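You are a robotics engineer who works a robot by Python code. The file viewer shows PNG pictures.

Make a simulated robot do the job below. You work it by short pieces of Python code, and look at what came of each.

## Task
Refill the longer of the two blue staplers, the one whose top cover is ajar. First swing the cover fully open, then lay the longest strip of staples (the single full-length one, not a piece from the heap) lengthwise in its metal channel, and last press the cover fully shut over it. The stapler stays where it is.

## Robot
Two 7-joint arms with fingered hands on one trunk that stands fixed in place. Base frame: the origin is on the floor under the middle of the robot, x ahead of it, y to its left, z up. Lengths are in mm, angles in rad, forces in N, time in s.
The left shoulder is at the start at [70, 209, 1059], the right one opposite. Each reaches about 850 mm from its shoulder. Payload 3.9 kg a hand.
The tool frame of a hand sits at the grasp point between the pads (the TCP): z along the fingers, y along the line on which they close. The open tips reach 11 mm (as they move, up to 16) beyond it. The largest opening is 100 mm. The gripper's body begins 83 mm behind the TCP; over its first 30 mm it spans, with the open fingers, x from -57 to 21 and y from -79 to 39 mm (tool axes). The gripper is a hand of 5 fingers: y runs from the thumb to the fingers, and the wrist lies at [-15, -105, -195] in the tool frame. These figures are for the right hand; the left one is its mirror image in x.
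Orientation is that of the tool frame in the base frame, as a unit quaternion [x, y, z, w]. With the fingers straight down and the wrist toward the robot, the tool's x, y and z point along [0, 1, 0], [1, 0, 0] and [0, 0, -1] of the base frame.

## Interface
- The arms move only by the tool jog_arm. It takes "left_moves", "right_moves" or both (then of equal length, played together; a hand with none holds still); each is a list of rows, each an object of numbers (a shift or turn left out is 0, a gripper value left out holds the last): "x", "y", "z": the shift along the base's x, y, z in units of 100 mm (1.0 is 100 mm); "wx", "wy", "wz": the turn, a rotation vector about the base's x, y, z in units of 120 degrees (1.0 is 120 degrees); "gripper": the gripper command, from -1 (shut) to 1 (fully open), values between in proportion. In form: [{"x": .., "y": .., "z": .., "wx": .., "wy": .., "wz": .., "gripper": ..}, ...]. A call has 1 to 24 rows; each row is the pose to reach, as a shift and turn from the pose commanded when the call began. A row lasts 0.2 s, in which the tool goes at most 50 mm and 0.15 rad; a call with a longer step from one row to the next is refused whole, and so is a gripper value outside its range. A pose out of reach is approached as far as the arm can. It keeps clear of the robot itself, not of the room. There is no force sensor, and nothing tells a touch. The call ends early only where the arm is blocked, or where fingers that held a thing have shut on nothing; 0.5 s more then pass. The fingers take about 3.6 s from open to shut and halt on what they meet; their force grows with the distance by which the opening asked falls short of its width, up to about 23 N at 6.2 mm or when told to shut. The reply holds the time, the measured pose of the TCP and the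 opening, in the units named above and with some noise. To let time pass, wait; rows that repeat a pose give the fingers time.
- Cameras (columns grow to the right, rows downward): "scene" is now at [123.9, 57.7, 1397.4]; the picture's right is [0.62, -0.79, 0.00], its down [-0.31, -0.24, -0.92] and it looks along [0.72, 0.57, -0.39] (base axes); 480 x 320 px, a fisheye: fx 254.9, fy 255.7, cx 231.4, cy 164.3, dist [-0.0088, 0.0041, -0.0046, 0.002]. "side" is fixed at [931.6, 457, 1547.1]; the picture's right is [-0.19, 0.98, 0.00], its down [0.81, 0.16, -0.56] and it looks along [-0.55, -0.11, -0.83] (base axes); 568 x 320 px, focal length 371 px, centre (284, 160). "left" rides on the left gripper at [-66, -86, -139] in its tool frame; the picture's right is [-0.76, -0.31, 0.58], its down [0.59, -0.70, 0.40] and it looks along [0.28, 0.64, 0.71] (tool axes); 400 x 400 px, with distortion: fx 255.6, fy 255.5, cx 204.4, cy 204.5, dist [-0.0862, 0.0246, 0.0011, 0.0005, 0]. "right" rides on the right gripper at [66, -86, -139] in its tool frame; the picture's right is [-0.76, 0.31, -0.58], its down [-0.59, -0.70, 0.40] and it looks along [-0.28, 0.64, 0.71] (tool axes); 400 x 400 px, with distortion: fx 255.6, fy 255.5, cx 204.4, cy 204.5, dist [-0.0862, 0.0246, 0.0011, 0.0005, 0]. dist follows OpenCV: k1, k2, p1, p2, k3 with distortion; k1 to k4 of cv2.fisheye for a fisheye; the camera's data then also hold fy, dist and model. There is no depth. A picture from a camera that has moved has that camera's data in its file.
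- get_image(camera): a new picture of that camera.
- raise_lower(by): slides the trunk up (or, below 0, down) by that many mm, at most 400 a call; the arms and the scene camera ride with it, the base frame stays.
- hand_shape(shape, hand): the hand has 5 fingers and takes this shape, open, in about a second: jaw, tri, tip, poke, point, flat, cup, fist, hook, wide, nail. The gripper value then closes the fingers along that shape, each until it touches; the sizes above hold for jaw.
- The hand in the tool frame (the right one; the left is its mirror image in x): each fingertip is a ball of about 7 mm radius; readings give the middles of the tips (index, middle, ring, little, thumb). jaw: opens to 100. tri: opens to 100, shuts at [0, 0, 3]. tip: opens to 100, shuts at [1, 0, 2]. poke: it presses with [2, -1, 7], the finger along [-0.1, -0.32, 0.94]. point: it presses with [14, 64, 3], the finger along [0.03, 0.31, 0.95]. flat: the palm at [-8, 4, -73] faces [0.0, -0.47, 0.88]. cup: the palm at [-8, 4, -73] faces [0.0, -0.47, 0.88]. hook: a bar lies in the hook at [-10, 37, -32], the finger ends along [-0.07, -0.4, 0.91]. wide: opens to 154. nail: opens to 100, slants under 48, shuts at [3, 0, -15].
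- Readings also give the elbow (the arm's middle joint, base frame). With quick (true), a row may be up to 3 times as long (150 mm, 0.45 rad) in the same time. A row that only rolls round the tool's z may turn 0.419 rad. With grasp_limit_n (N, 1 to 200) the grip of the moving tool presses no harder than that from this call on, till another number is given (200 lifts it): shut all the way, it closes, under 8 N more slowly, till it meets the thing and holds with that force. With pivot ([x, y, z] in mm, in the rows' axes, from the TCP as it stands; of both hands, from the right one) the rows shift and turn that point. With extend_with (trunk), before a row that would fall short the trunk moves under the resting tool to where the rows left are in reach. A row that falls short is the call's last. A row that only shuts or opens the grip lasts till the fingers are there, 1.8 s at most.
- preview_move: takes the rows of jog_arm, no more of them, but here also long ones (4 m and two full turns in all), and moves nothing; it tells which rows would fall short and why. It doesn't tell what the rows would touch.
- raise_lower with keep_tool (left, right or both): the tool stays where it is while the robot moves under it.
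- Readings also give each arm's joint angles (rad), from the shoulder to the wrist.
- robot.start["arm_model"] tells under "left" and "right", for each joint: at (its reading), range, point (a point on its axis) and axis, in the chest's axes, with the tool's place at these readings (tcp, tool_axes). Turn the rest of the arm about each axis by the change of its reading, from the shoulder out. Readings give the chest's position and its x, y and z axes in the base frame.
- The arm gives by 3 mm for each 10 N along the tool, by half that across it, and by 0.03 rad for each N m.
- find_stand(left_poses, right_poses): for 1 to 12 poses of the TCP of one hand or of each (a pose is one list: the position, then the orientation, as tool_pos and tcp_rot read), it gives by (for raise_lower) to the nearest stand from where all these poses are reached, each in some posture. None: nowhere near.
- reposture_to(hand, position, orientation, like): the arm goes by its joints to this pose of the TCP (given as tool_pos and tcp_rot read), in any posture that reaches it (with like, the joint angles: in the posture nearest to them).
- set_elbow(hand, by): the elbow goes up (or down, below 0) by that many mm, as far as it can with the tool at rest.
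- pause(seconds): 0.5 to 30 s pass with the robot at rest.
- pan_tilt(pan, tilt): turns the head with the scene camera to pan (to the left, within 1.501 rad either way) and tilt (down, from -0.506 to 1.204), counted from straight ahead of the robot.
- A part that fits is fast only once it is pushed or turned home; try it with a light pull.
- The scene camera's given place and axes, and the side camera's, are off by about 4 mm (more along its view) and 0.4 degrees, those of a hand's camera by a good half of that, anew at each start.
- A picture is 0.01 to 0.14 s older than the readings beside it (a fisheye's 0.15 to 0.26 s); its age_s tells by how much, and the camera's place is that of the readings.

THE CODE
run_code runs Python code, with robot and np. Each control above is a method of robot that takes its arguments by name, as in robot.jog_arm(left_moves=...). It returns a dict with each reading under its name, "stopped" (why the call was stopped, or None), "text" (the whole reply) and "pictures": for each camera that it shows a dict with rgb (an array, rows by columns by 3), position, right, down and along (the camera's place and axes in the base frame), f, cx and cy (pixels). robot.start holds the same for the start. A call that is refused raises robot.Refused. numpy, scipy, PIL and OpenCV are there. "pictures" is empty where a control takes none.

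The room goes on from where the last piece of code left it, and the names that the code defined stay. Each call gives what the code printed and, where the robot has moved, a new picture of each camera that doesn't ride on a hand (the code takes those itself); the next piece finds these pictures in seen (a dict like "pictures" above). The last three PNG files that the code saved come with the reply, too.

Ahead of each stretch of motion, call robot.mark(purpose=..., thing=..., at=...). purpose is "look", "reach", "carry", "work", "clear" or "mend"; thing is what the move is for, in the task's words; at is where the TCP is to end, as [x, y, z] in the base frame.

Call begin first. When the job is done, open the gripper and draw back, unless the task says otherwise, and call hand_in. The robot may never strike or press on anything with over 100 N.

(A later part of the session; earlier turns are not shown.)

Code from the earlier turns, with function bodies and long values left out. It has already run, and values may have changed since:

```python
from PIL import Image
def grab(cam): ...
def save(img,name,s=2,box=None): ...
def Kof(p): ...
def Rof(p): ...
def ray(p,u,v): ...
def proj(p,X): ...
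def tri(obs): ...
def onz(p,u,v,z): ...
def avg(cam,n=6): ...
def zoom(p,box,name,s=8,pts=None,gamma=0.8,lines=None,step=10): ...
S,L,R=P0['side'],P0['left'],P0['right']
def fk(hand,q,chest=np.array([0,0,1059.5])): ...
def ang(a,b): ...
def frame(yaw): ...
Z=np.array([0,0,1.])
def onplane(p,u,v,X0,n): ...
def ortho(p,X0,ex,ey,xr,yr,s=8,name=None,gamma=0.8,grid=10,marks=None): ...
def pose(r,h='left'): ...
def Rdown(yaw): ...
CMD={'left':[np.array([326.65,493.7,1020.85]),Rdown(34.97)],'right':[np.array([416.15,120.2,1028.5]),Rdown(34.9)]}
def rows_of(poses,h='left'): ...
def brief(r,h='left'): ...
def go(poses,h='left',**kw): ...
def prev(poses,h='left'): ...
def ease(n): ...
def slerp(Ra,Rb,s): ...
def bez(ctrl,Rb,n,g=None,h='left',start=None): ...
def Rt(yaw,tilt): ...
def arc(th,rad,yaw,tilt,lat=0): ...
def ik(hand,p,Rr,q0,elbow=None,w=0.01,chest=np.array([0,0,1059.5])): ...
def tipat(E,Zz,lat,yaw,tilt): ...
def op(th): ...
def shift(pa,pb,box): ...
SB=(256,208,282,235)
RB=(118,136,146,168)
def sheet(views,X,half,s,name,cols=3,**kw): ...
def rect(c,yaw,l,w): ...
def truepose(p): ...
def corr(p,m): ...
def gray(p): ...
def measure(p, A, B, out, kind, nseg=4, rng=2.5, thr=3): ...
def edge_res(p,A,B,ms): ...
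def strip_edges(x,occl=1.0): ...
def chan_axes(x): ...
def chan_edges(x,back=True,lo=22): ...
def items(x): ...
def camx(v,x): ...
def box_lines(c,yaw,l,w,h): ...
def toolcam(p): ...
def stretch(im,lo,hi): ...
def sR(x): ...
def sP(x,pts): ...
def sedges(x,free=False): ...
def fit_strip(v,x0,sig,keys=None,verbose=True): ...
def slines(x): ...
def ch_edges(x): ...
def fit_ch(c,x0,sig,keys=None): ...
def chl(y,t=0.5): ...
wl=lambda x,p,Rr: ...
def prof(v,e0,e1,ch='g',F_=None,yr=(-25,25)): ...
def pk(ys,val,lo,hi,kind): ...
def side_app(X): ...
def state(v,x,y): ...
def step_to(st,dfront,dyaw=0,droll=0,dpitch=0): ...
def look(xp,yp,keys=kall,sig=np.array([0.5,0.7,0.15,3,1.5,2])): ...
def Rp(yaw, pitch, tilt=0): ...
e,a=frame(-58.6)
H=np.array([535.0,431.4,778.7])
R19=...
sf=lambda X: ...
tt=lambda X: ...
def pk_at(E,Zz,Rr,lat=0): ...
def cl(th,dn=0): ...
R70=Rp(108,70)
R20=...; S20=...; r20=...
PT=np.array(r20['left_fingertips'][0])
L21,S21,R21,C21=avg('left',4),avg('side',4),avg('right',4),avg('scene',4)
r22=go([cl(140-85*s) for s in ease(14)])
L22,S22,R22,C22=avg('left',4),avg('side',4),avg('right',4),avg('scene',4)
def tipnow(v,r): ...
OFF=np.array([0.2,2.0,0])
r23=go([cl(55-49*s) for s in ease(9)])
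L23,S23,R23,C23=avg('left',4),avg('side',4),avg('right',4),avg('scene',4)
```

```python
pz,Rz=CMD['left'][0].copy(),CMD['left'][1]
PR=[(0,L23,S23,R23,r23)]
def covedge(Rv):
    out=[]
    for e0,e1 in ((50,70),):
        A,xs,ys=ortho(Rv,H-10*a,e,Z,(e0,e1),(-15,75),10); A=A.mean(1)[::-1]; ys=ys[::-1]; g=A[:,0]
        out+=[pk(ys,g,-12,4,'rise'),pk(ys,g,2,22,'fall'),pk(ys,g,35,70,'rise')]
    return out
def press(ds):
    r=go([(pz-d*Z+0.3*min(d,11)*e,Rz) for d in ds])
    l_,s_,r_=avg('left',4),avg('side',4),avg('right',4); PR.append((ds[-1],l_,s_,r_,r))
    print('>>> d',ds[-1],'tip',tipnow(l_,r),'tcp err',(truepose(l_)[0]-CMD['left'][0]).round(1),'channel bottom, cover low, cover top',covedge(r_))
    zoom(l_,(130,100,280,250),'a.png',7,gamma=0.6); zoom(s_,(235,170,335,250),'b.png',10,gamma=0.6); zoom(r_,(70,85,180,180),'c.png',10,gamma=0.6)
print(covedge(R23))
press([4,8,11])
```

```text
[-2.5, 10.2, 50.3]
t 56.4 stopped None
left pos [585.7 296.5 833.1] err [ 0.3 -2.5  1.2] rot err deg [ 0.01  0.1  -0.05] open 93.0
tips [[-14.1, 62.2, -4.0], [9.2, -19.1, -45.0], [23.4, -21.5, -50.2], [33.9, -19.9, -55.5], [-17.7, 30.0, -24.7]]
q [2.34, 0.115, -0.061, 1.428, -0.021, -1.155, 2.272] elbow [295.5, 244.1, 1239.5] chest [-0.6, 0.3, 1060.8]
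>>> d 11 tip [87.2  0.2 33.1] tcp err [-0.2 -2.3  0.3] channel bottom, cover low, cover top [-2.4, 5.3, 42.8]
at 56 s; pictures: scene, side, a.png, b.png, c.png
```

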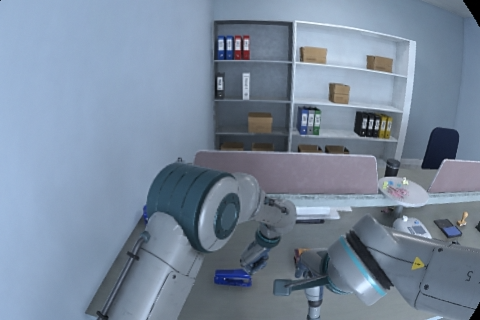

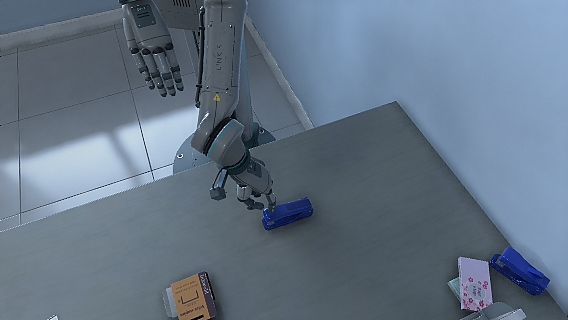

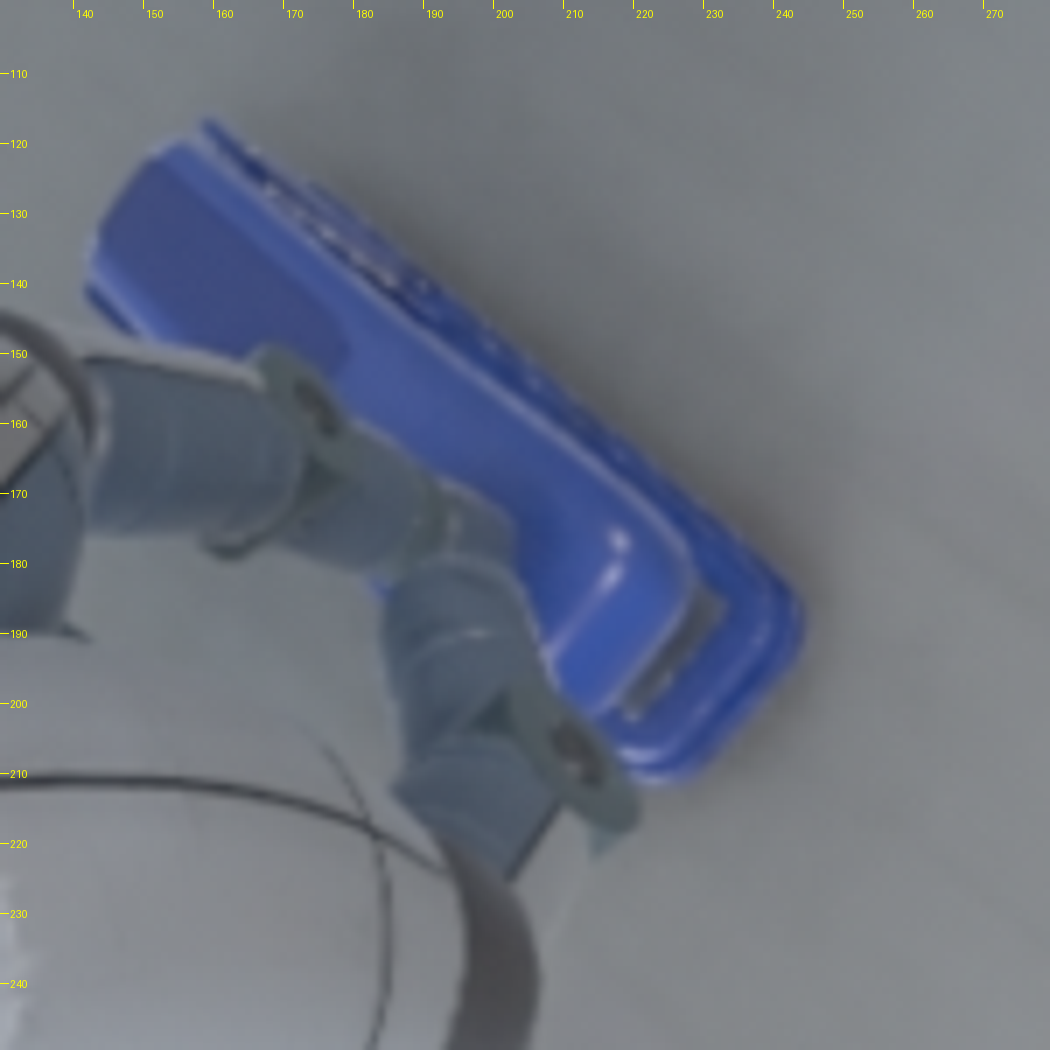

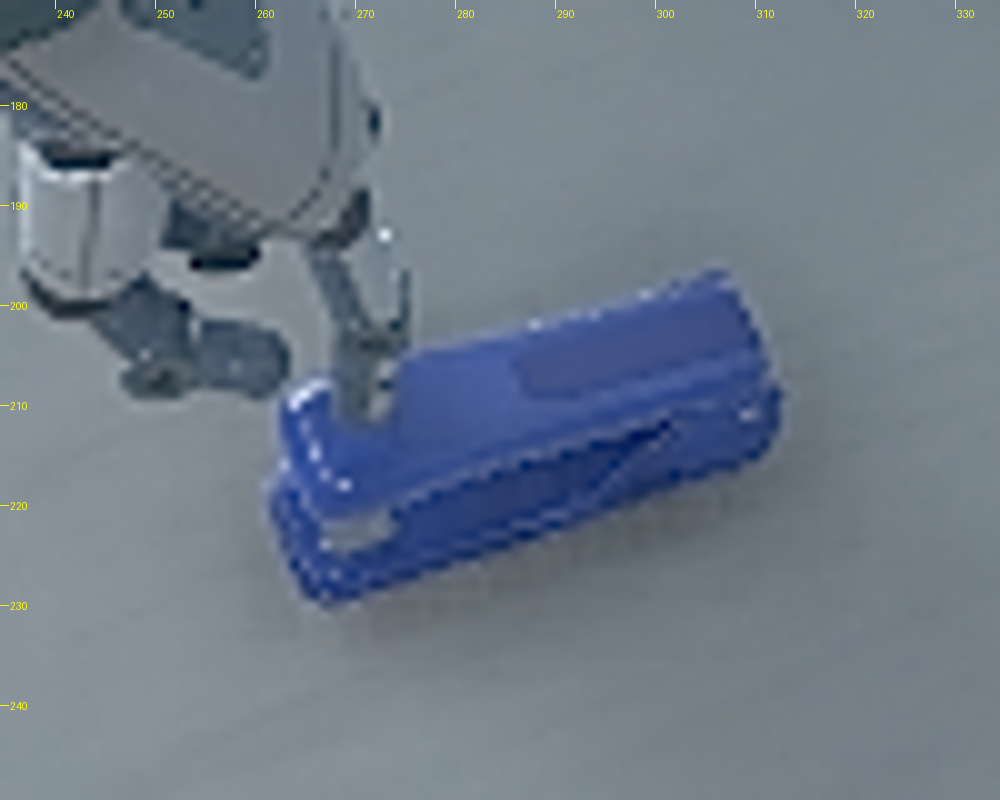

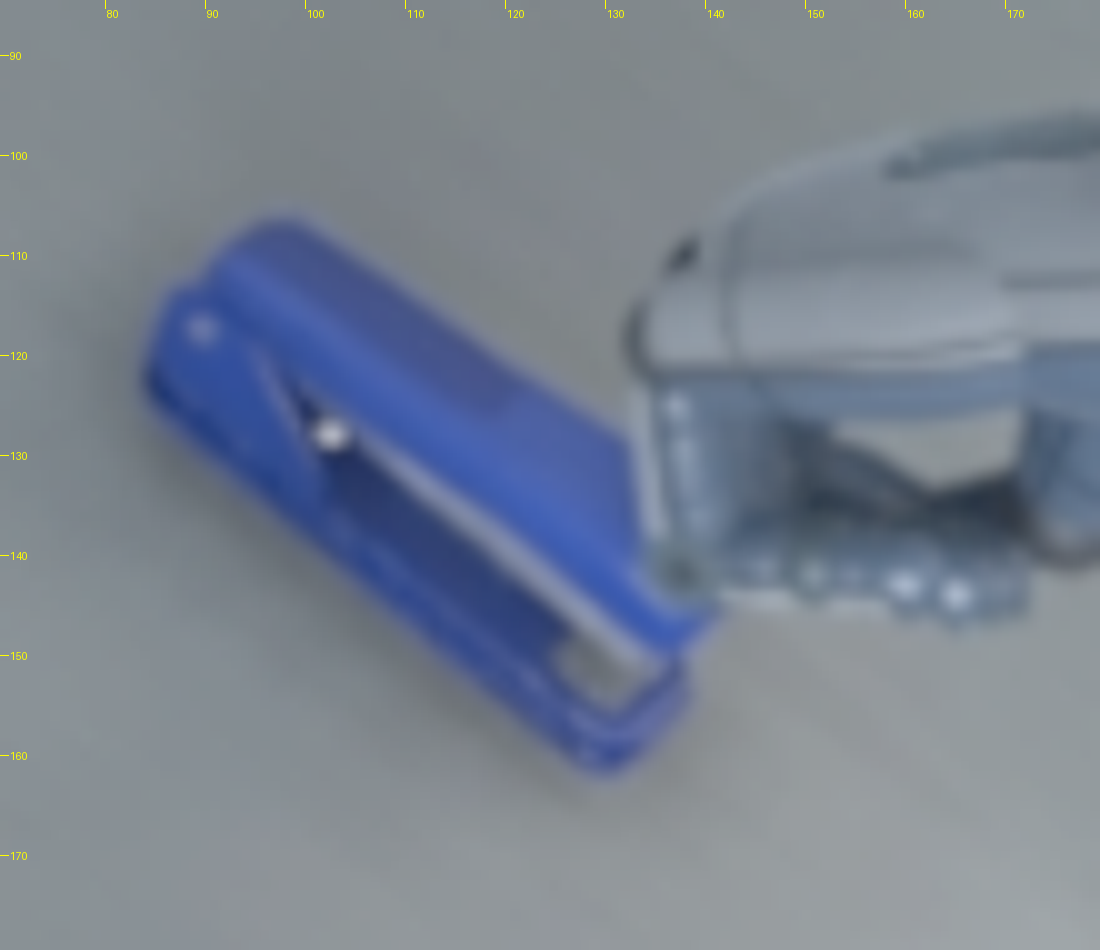

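```python
press([14])
```

```text
t 56.9 stopped None
left pos [585.7 297.1 829.6] err [ 0.3 -1.9  0.7] rot err deg [ 0.01  0.1  -0.05] open 93.0
tips [[-14.1, 62.2, -4.0], [9.2, -19.1, -45.0], [23.4, -21.5, -50.2], [33.9, -19.9, -55.5], [-17.7, 30.0, -24.7]]
q [2.332, 0.115, -0.061, 1.422, -0.023, -1.152, 2.271] elbow [297.4, 241.5, 1235.2] chest [-0.8, 0.1, 1060.8]
>>> d 14 tip [86.9  0.6 31.6] tcp err [ 0.2 -1.8  1.8] channel bottom, cover low, cover top [-3.5, 4.4, 41.8]
at 57 s; pictures: scene, side, a.png, b.png, c.png
```

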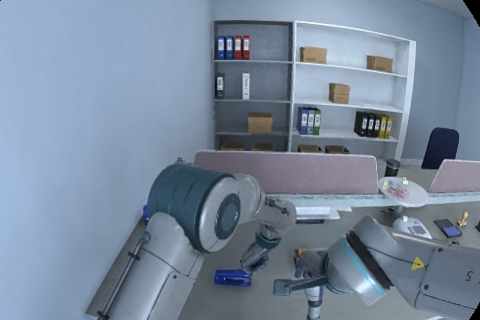

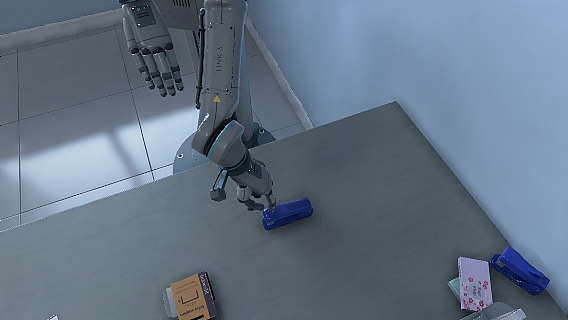

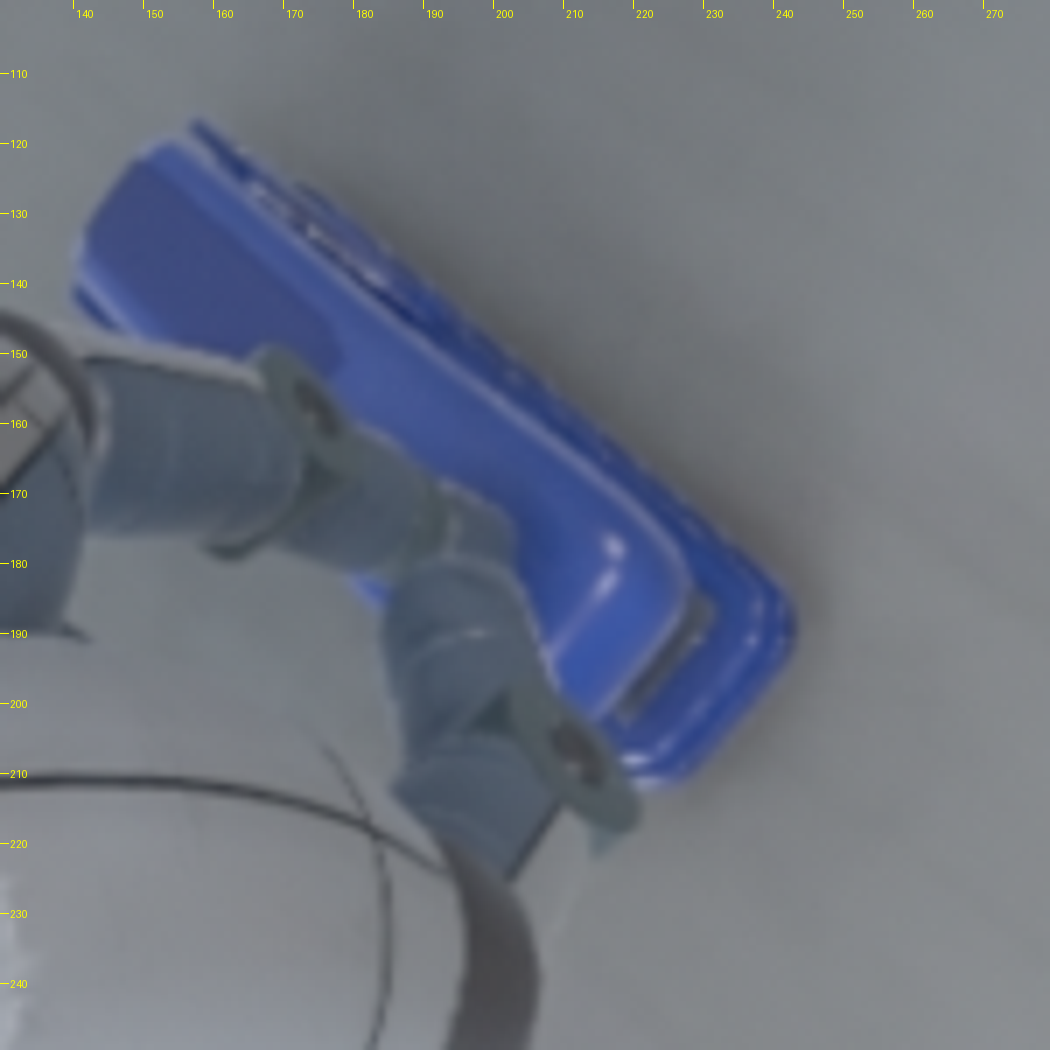

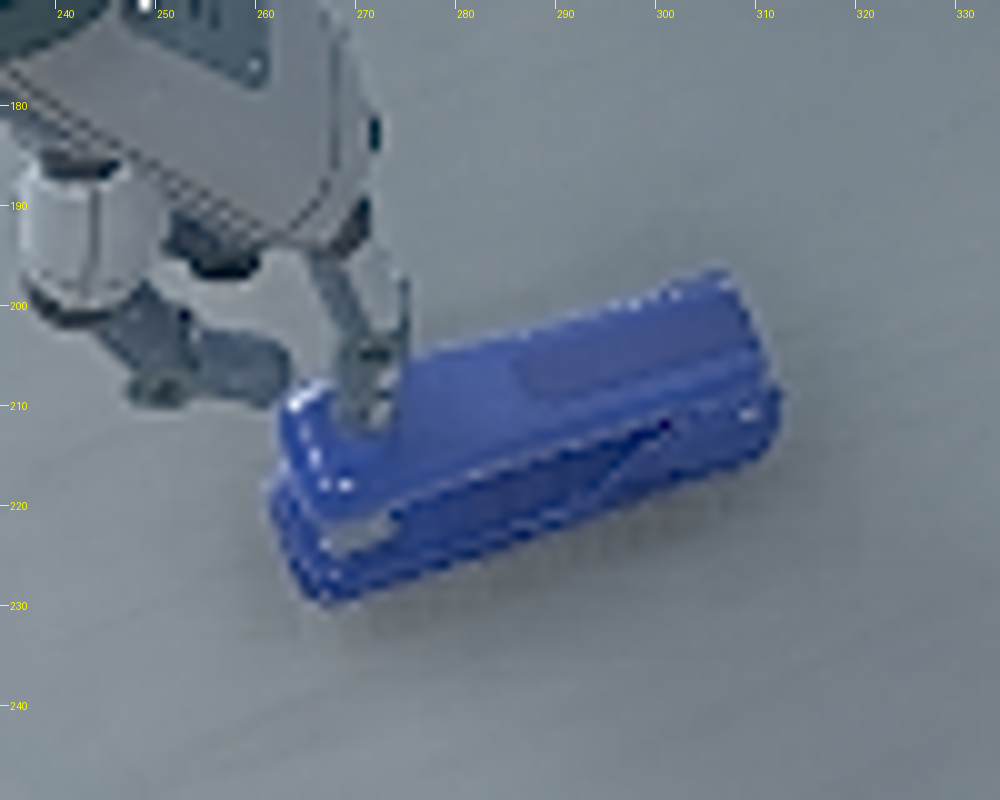

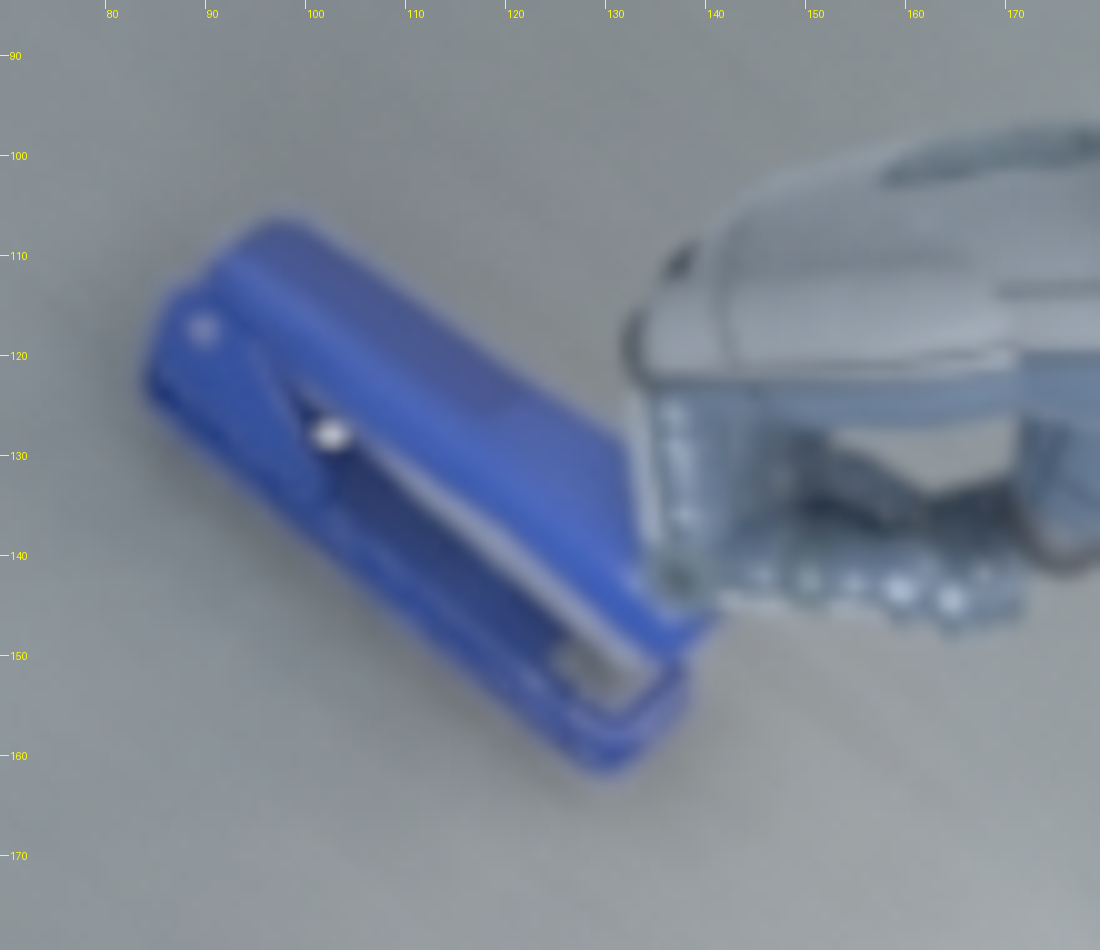

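```python
def rel(Rv):
    A,xs,ys=ortho(Rv,H-10*a,e,Z,(45,68),(-22,75),10); A=A.mean(1)[::-1]; ys=ys[::-1]; g=A[:,0]
    b,t=pk(ys,g,-16,2,'rise'),pk(ys,g,30,70,'rise')
    A,xs,ys=ortho(Rv,H-10*a,e,Z,(55,80),(-18,12),10)
    return b,t,round(t-b,2),round(float(A.mean(1)[:,0].max()),1)
for P_ in PR: print(P_[0],rel(P_[3]))
base=rel(PR[-1][3])[2]
for d in (18,22):
    press([d]); q=rel(PR[-1][3]); print('REL',q)
    if q[2]<base-0.8 or (truepose(PR[-1][1])[0]-CMD['left'][0])[2]>5.5: break
```

```text
0 (-2.5, 49.4, 51.9, 103.8)
11 (-2.5, 42.0, 44.5, 81.3)
14 (-3.6, 41.2, 44.8, 85.7)
t 57.6 stopped None
left pos [586.3 298.6 826.2] err [ 0.9 -0.4  1.3] rot err deg [ 0.12  0.21 -0.2 ] open 93.0
tips [[-13.8, 62.5, -3.1], [9.2, -19.1, -45.0], [23.4, -21.5, -50.2], [33.9, -19.9, -55.5], [-17.7, 30.0, -24.7]]
q [2.323, 0.112, -0.063, 1.422, -0.026, -1.141, 2.271] elbow [299.1, 242.4, 1231.5] chest [-0.8, 0.0, 1060.8]
>>> d 18 tip [86.6  1.2 26.7] tcp err [ 0.8 -1.2  1.5] channel bottom, cover low, cover top [-6.6, 2.0, 38.9]
REL (-6.4, 38.1, 44.5, 83.3)
t 58.3 stopped None
left pos [583.9 296.7 821.7] err [-1.5 -2.3  0.8] rot err deg [ 0.25  0.14 -0.07] open 0.2
tips [[-13.8, 60.5, -2.9], [9.2, -19.1, -45.0], [23.4, -21.5, -50.2], [33.9, -19.9, -55.5], [-17.7, 30.0, -24.7]]
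q [2.318, 0.11, -0.065, 1.424, -0.028, -1.131, 2.269] elbow [298.6, 242.0, 1231.0] chest [-0.9, -0.1, 1060.8]
>>> d 22 tip [88.2 -0.3 23.7] tcp err [-0.4 -1.6  2. ] channel bottom, cover low, cover top [-9.1, 2.0, 36.7]
REL (-8.9, 36.3, 45.2, 80.1)
at 58 s; pictures: scene, side, a.png, b.png, c.png
```

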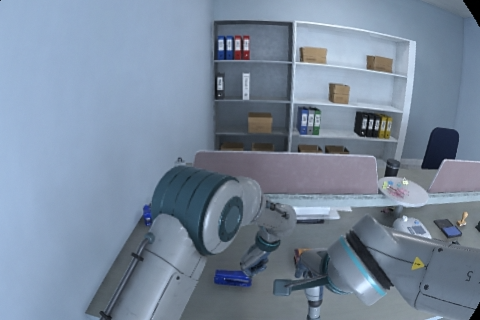

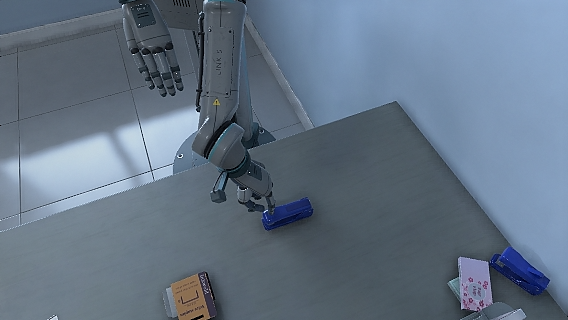

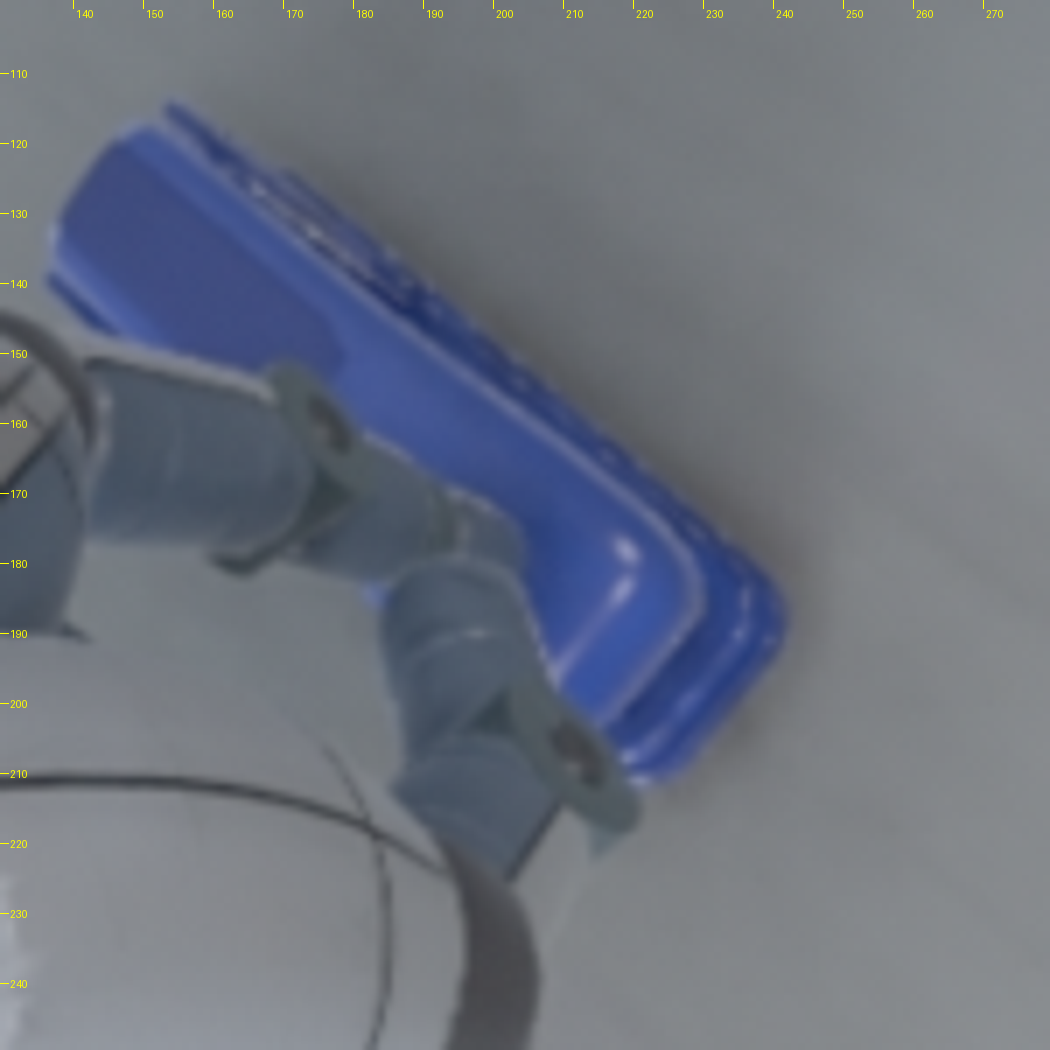

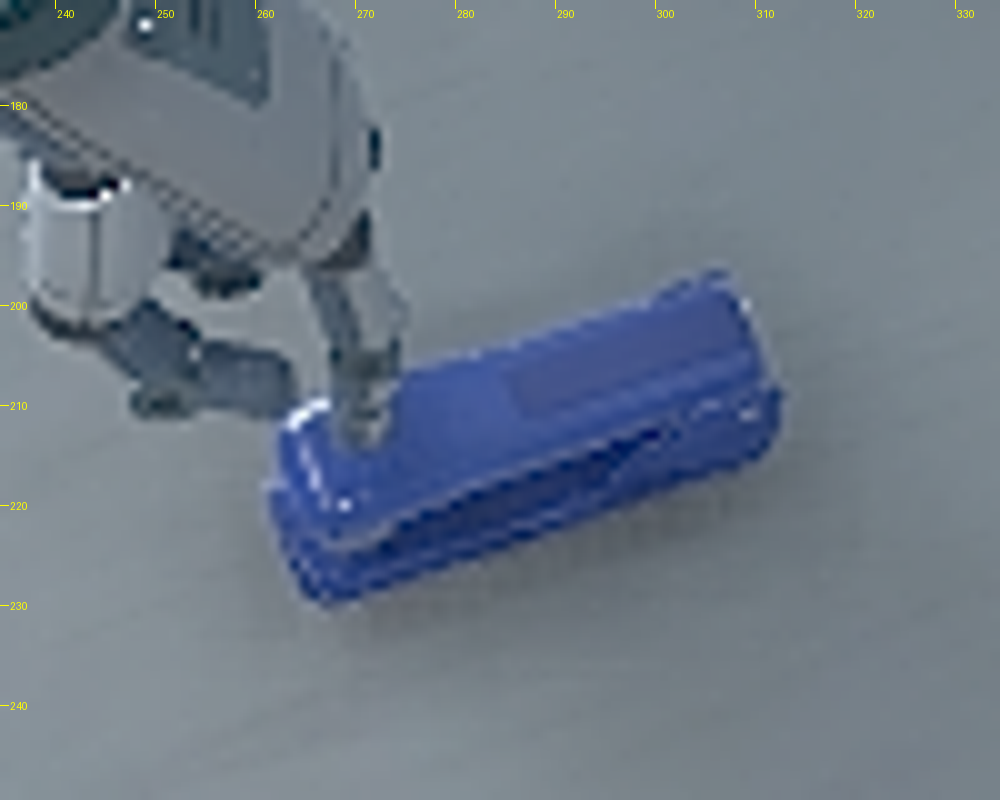

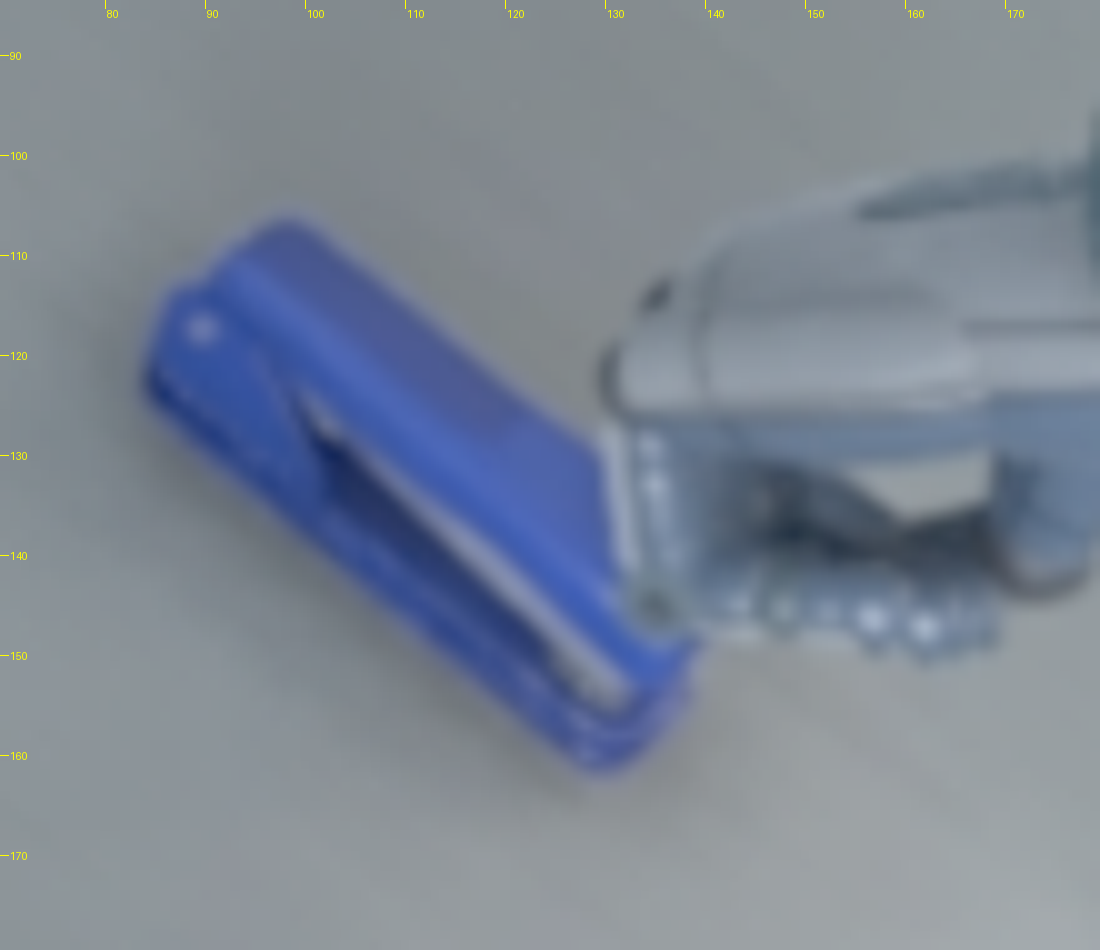

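```python
def line(v,es,lo,hi,kind,ch,lat=0,w=4):
    out=[]
    for E in es:
        A,xs,ys=ortho(v,H+lat*a,e,Z,(E-w,E+w),(-50,70),10); A=A.mean(1)[::-1]; ys=ys[::-1]
        g={'r':A[:,0],'b':A[:,2]-A[:,0],'n':(A[:,2]-A[:,0])/(A.sum(1))}[ch]
        out.append(pk(ys,g,lo,hi,kind))
    return np.array(out)
rho=np.arange(18,67,6)
sl=lambda x,y:round(float(np.degrees(np.arctan(np.polyfit(x,y,1)[0]))),2)
for ch in 'rbn':
    lo=line(R19,-rho,-38,-15,'fall' if ch=='r' else 'rise',ch)
    up=line(PR[1][3],rho,18,45,'rise' if ch=='r' else 'fall',ch)
    print(ch,'open',lo,sl(rho,-lo),'\n  shut',up,sl(rho,up),'turn short of 180:',sl(rho,up+lo))
r2=np.arange(25,86,6)
print('plate near edge',line(R19,-r2,-10,10,'rise','r'),sl(r2,line(R19,-r2,-10,10,'rise','r')))
print('channel bottom open',sl(r2[1:-1],line(R19,r2[1:-1],-22,-6,'rise','r')),'shut',sl(r2[2:-1],line(PR[1][3],r2[2:-1],-22,-6,'rise','r')))
ims=[ortho(R19,H,-e,-Z,(-20,115),(-30,50),6,''),ortho(PR[1][3],H,e,Z,(-20,115),(-30,50),6,''),ortho(PR[-1][3],H,e,Z,(-20,115),(-45,35),6,'')]
W=Image.new('RGB',(ims[0].width,ims[0].height*3))
for i,im in enumerate(ims): W.paste(im,(0,i*im.height))
W.save('a.png')
```

```text
r open [-29.7 -21.8 -21.7 -20.9 -21.4 -22.1 -21.3 -21.7 -22.3] -4.68 
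  shut [26.2 26.9 27.6 28.6 29.3 30.6 31.9 33.1 34.5] 9.83 turn short of 180: 14.32
b open [-36.  -23.2 -23.6 -23.7 -23.5 -23.5 -23.7 -23.9 -24.5] -6.95 
  shut [27.3 28.2 28.8 29.9 30.6 31.5 32.4 33.4 34.8] 8.59 turn short of 180: 15.27
n open [-21.3 -22.8 -23.  -22.  -22.1 -23.  -22.4 -22.5 -23.4] 1.16 
  shut [25.3 26.1 26.8 27.7 28.4 29.7 31.2 32.3 33.6] 9.86 turn short of 180: 8.73
plate near edge [-6.6 -6.2 -5.3 -4.5 -3.6 -2.7 -1.9 -1.2 -0.4  0.4  1.4] 7.71
channel bottom open -0.35 shut 0.82
at 58 s; pictures: a.png
```

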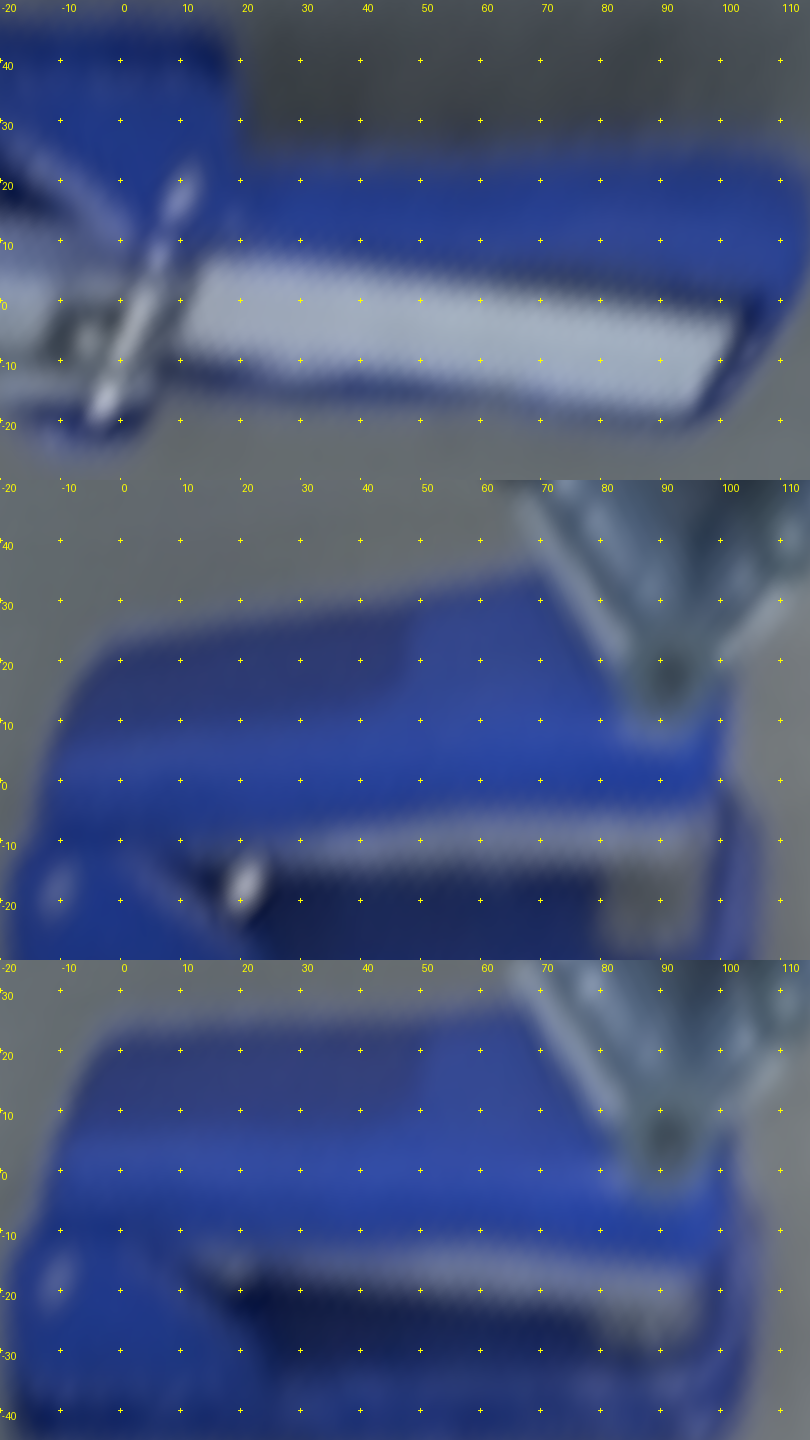

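```python
def rel(Rv):
    A,xs,ys=ortho(Rv,H-10*a,e,Z,(50,62),(-22,75),10); A=A.mean(1)[::-1]; ys=ys[::-1]; g=A[:,0]
    b,t=pk(ys,g,-16,2,'rise'),pk(ys,g,25,70,'rise')
    A,xs,ys=ortho(Rv,H-10*a,e,Z,(55,75),(-16,12),10)
    return b,t,round(t-b,2),round(float(A[...,0].max(0).mean()),1)
for P_ in PR: print(P_[0],rel(P_[3]))
for d in (25.5,28.5):
    press([d]); q=rel(PR[-1][3]); print('REL',q)
    if (truepose(PR[-1][1])[0]-CMD['left'][0])[2]>3.6: break
```

```text
0 (-2.4, 48.5, 50.9, 102.7)
11 (-2.4, 41.9, 44.3, 80.5)
14 (-3.4, 41.0, 44.4, 85.6)
18 (-6.3, 38.0, 44.3, 84.9)
22 (-8.8, 36.2, 45.0, 81.7)
t 58.8 stopped None
left pos [585.2 297.3 821.5] err [-0.2 -1.7  4.1] rot err deg [ 0.58  0.19 -0.05] open 92.8
tips [[-14.5, 62.2, -3.1], [9.2, -19.1, -45.0], [23.4, -21.5, -50.2], [33.9, -19.9, -55.5], [-17.7, 30.0, -24.7]]
q [2.309, 0.106, -0.066, 1.419, -0.03, -1.127, 2.269] elbow [304.3, 241.4, 1229.8] chest [-1.6, -1.3, 1059.7]
>>> d 25.5 tip [87.6  1.  22. ] tcp err [ 0.4 -2.2  4. ] channel bottom, cover low, cover top [-12.0, 10.8, 35.0]
REL (-11.6, 33.5, 45.1, 76.7)
at 59 s; pictures: scene, side, a.png, b.png, c.png
```

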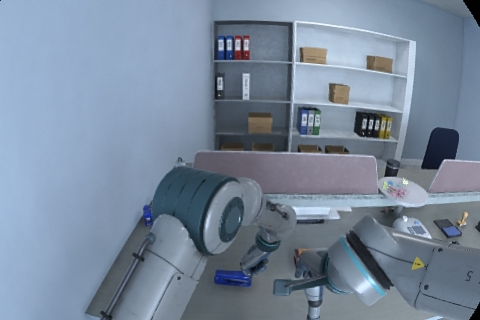

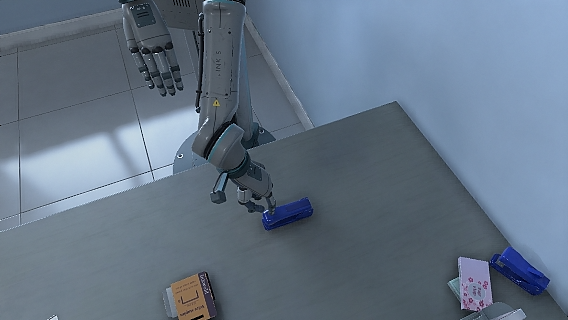

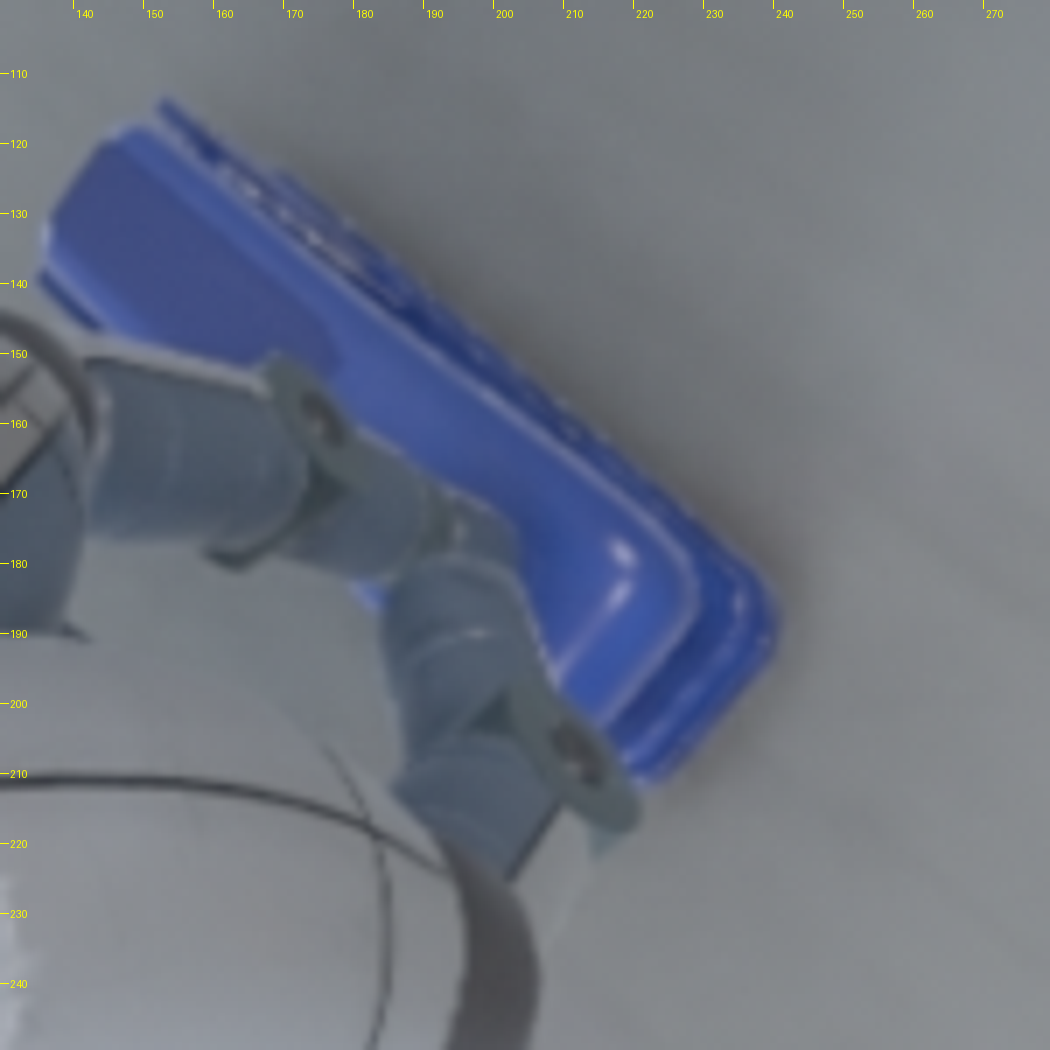

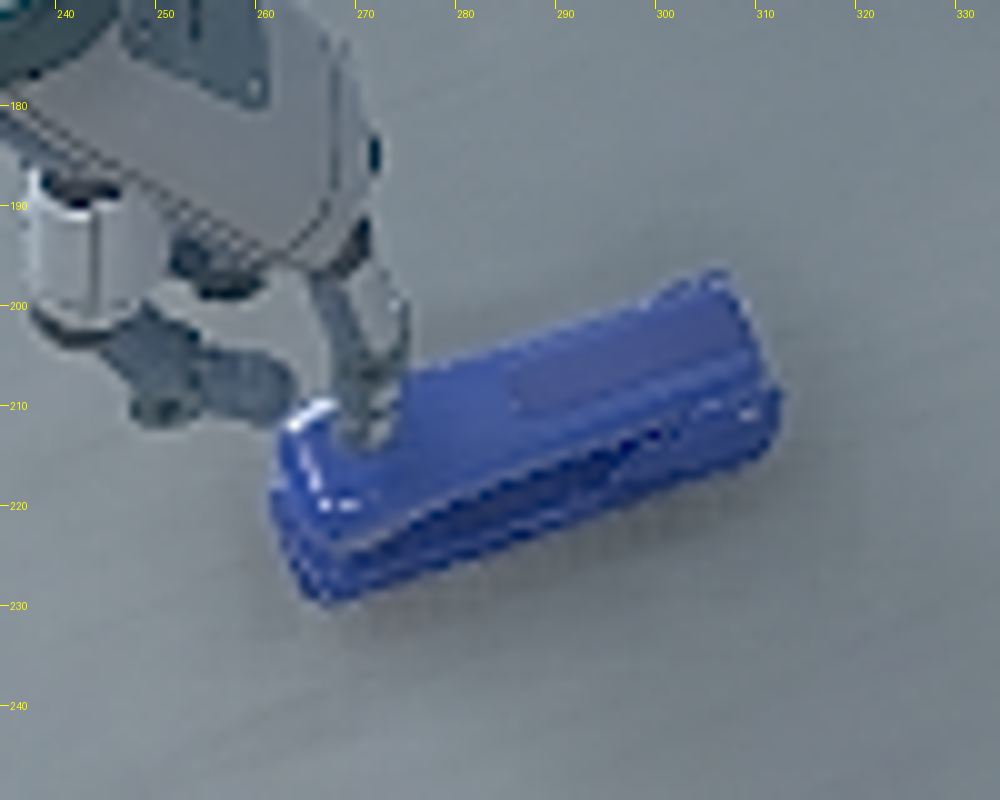

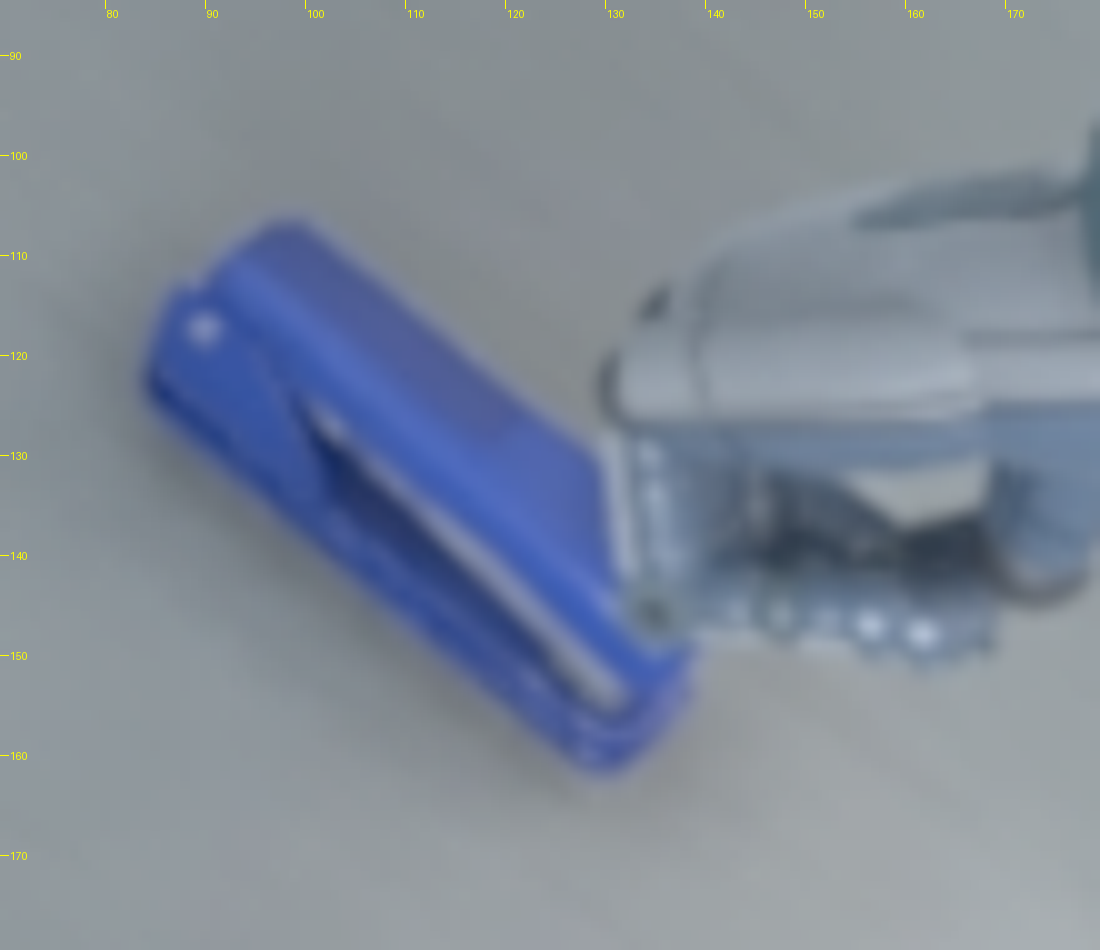

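```python
pc,Rc=CMD['left']
endp=pc+130*Z-45*e
robot.mark(purpose='clear',thing='cover of the longer blue stapler',at=[float(v) for v in endp.round()])
path=[(pc+h*Z-b*e,Rc) for h,b in [(3,0),(8,0.7),(15,2),(26,4),(45,10),(72,20),(100,32),(121,41),(130,45)]]
r24=go(path)
L24,S24,R24,C24=avg('left',6),avg('side',6),avg('right',8),avg('scene',4)
print(rel(R24),rel(PR[1][3]))
print('base front',shift(S,S24,(258,222,284,235)))
zoom(L24,(170,110,330,270),'a.png',6,gamma=0.6); zoom(S24,(235,170,335,250),'b.png',10,gamma=0.6)
ims=[ortho(PR[1][3],H,e,Z,(-20,115),(-50,50),6,''),ortho(R24,H,e,Z,(-20,115),(-50,50),6,'')]
W=Image.new('RGB',(ims[0].width,ims[0].height*2))
for i,im in enumerate(ims): W.paste(im,(0,i*im.height))
W.save('c.png')
```

```text
t 61.0 stopped None
left pos [560.3 337.6 946.8] err [-1.7  0.2 -0.6] rot err deg [ 0.03 -0.04 -0.14] open 92.8
tips [[-13.7, 62.6, -4.1], [9.2, -19.1, -45.0], [23.4, -21.5, -50.2], [33.9, -19.9, -55.5], [-17.7, 30.0, -24.7]]
q [2.606, 0.182, -0.112, 1.47, 0.021, -1.388, 2.244] elbow [239.4, 261.2, 1285.1] chest [0.2, -0.7, 1059.0]
(-3.0, 41.5, 44.5, 89.0) (-2.4, 41.9, 44.3, 80.5)
base front [-0.03 -0.08]
at 61 s; pictures: scene, side, a.png, b.png, c.png
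```

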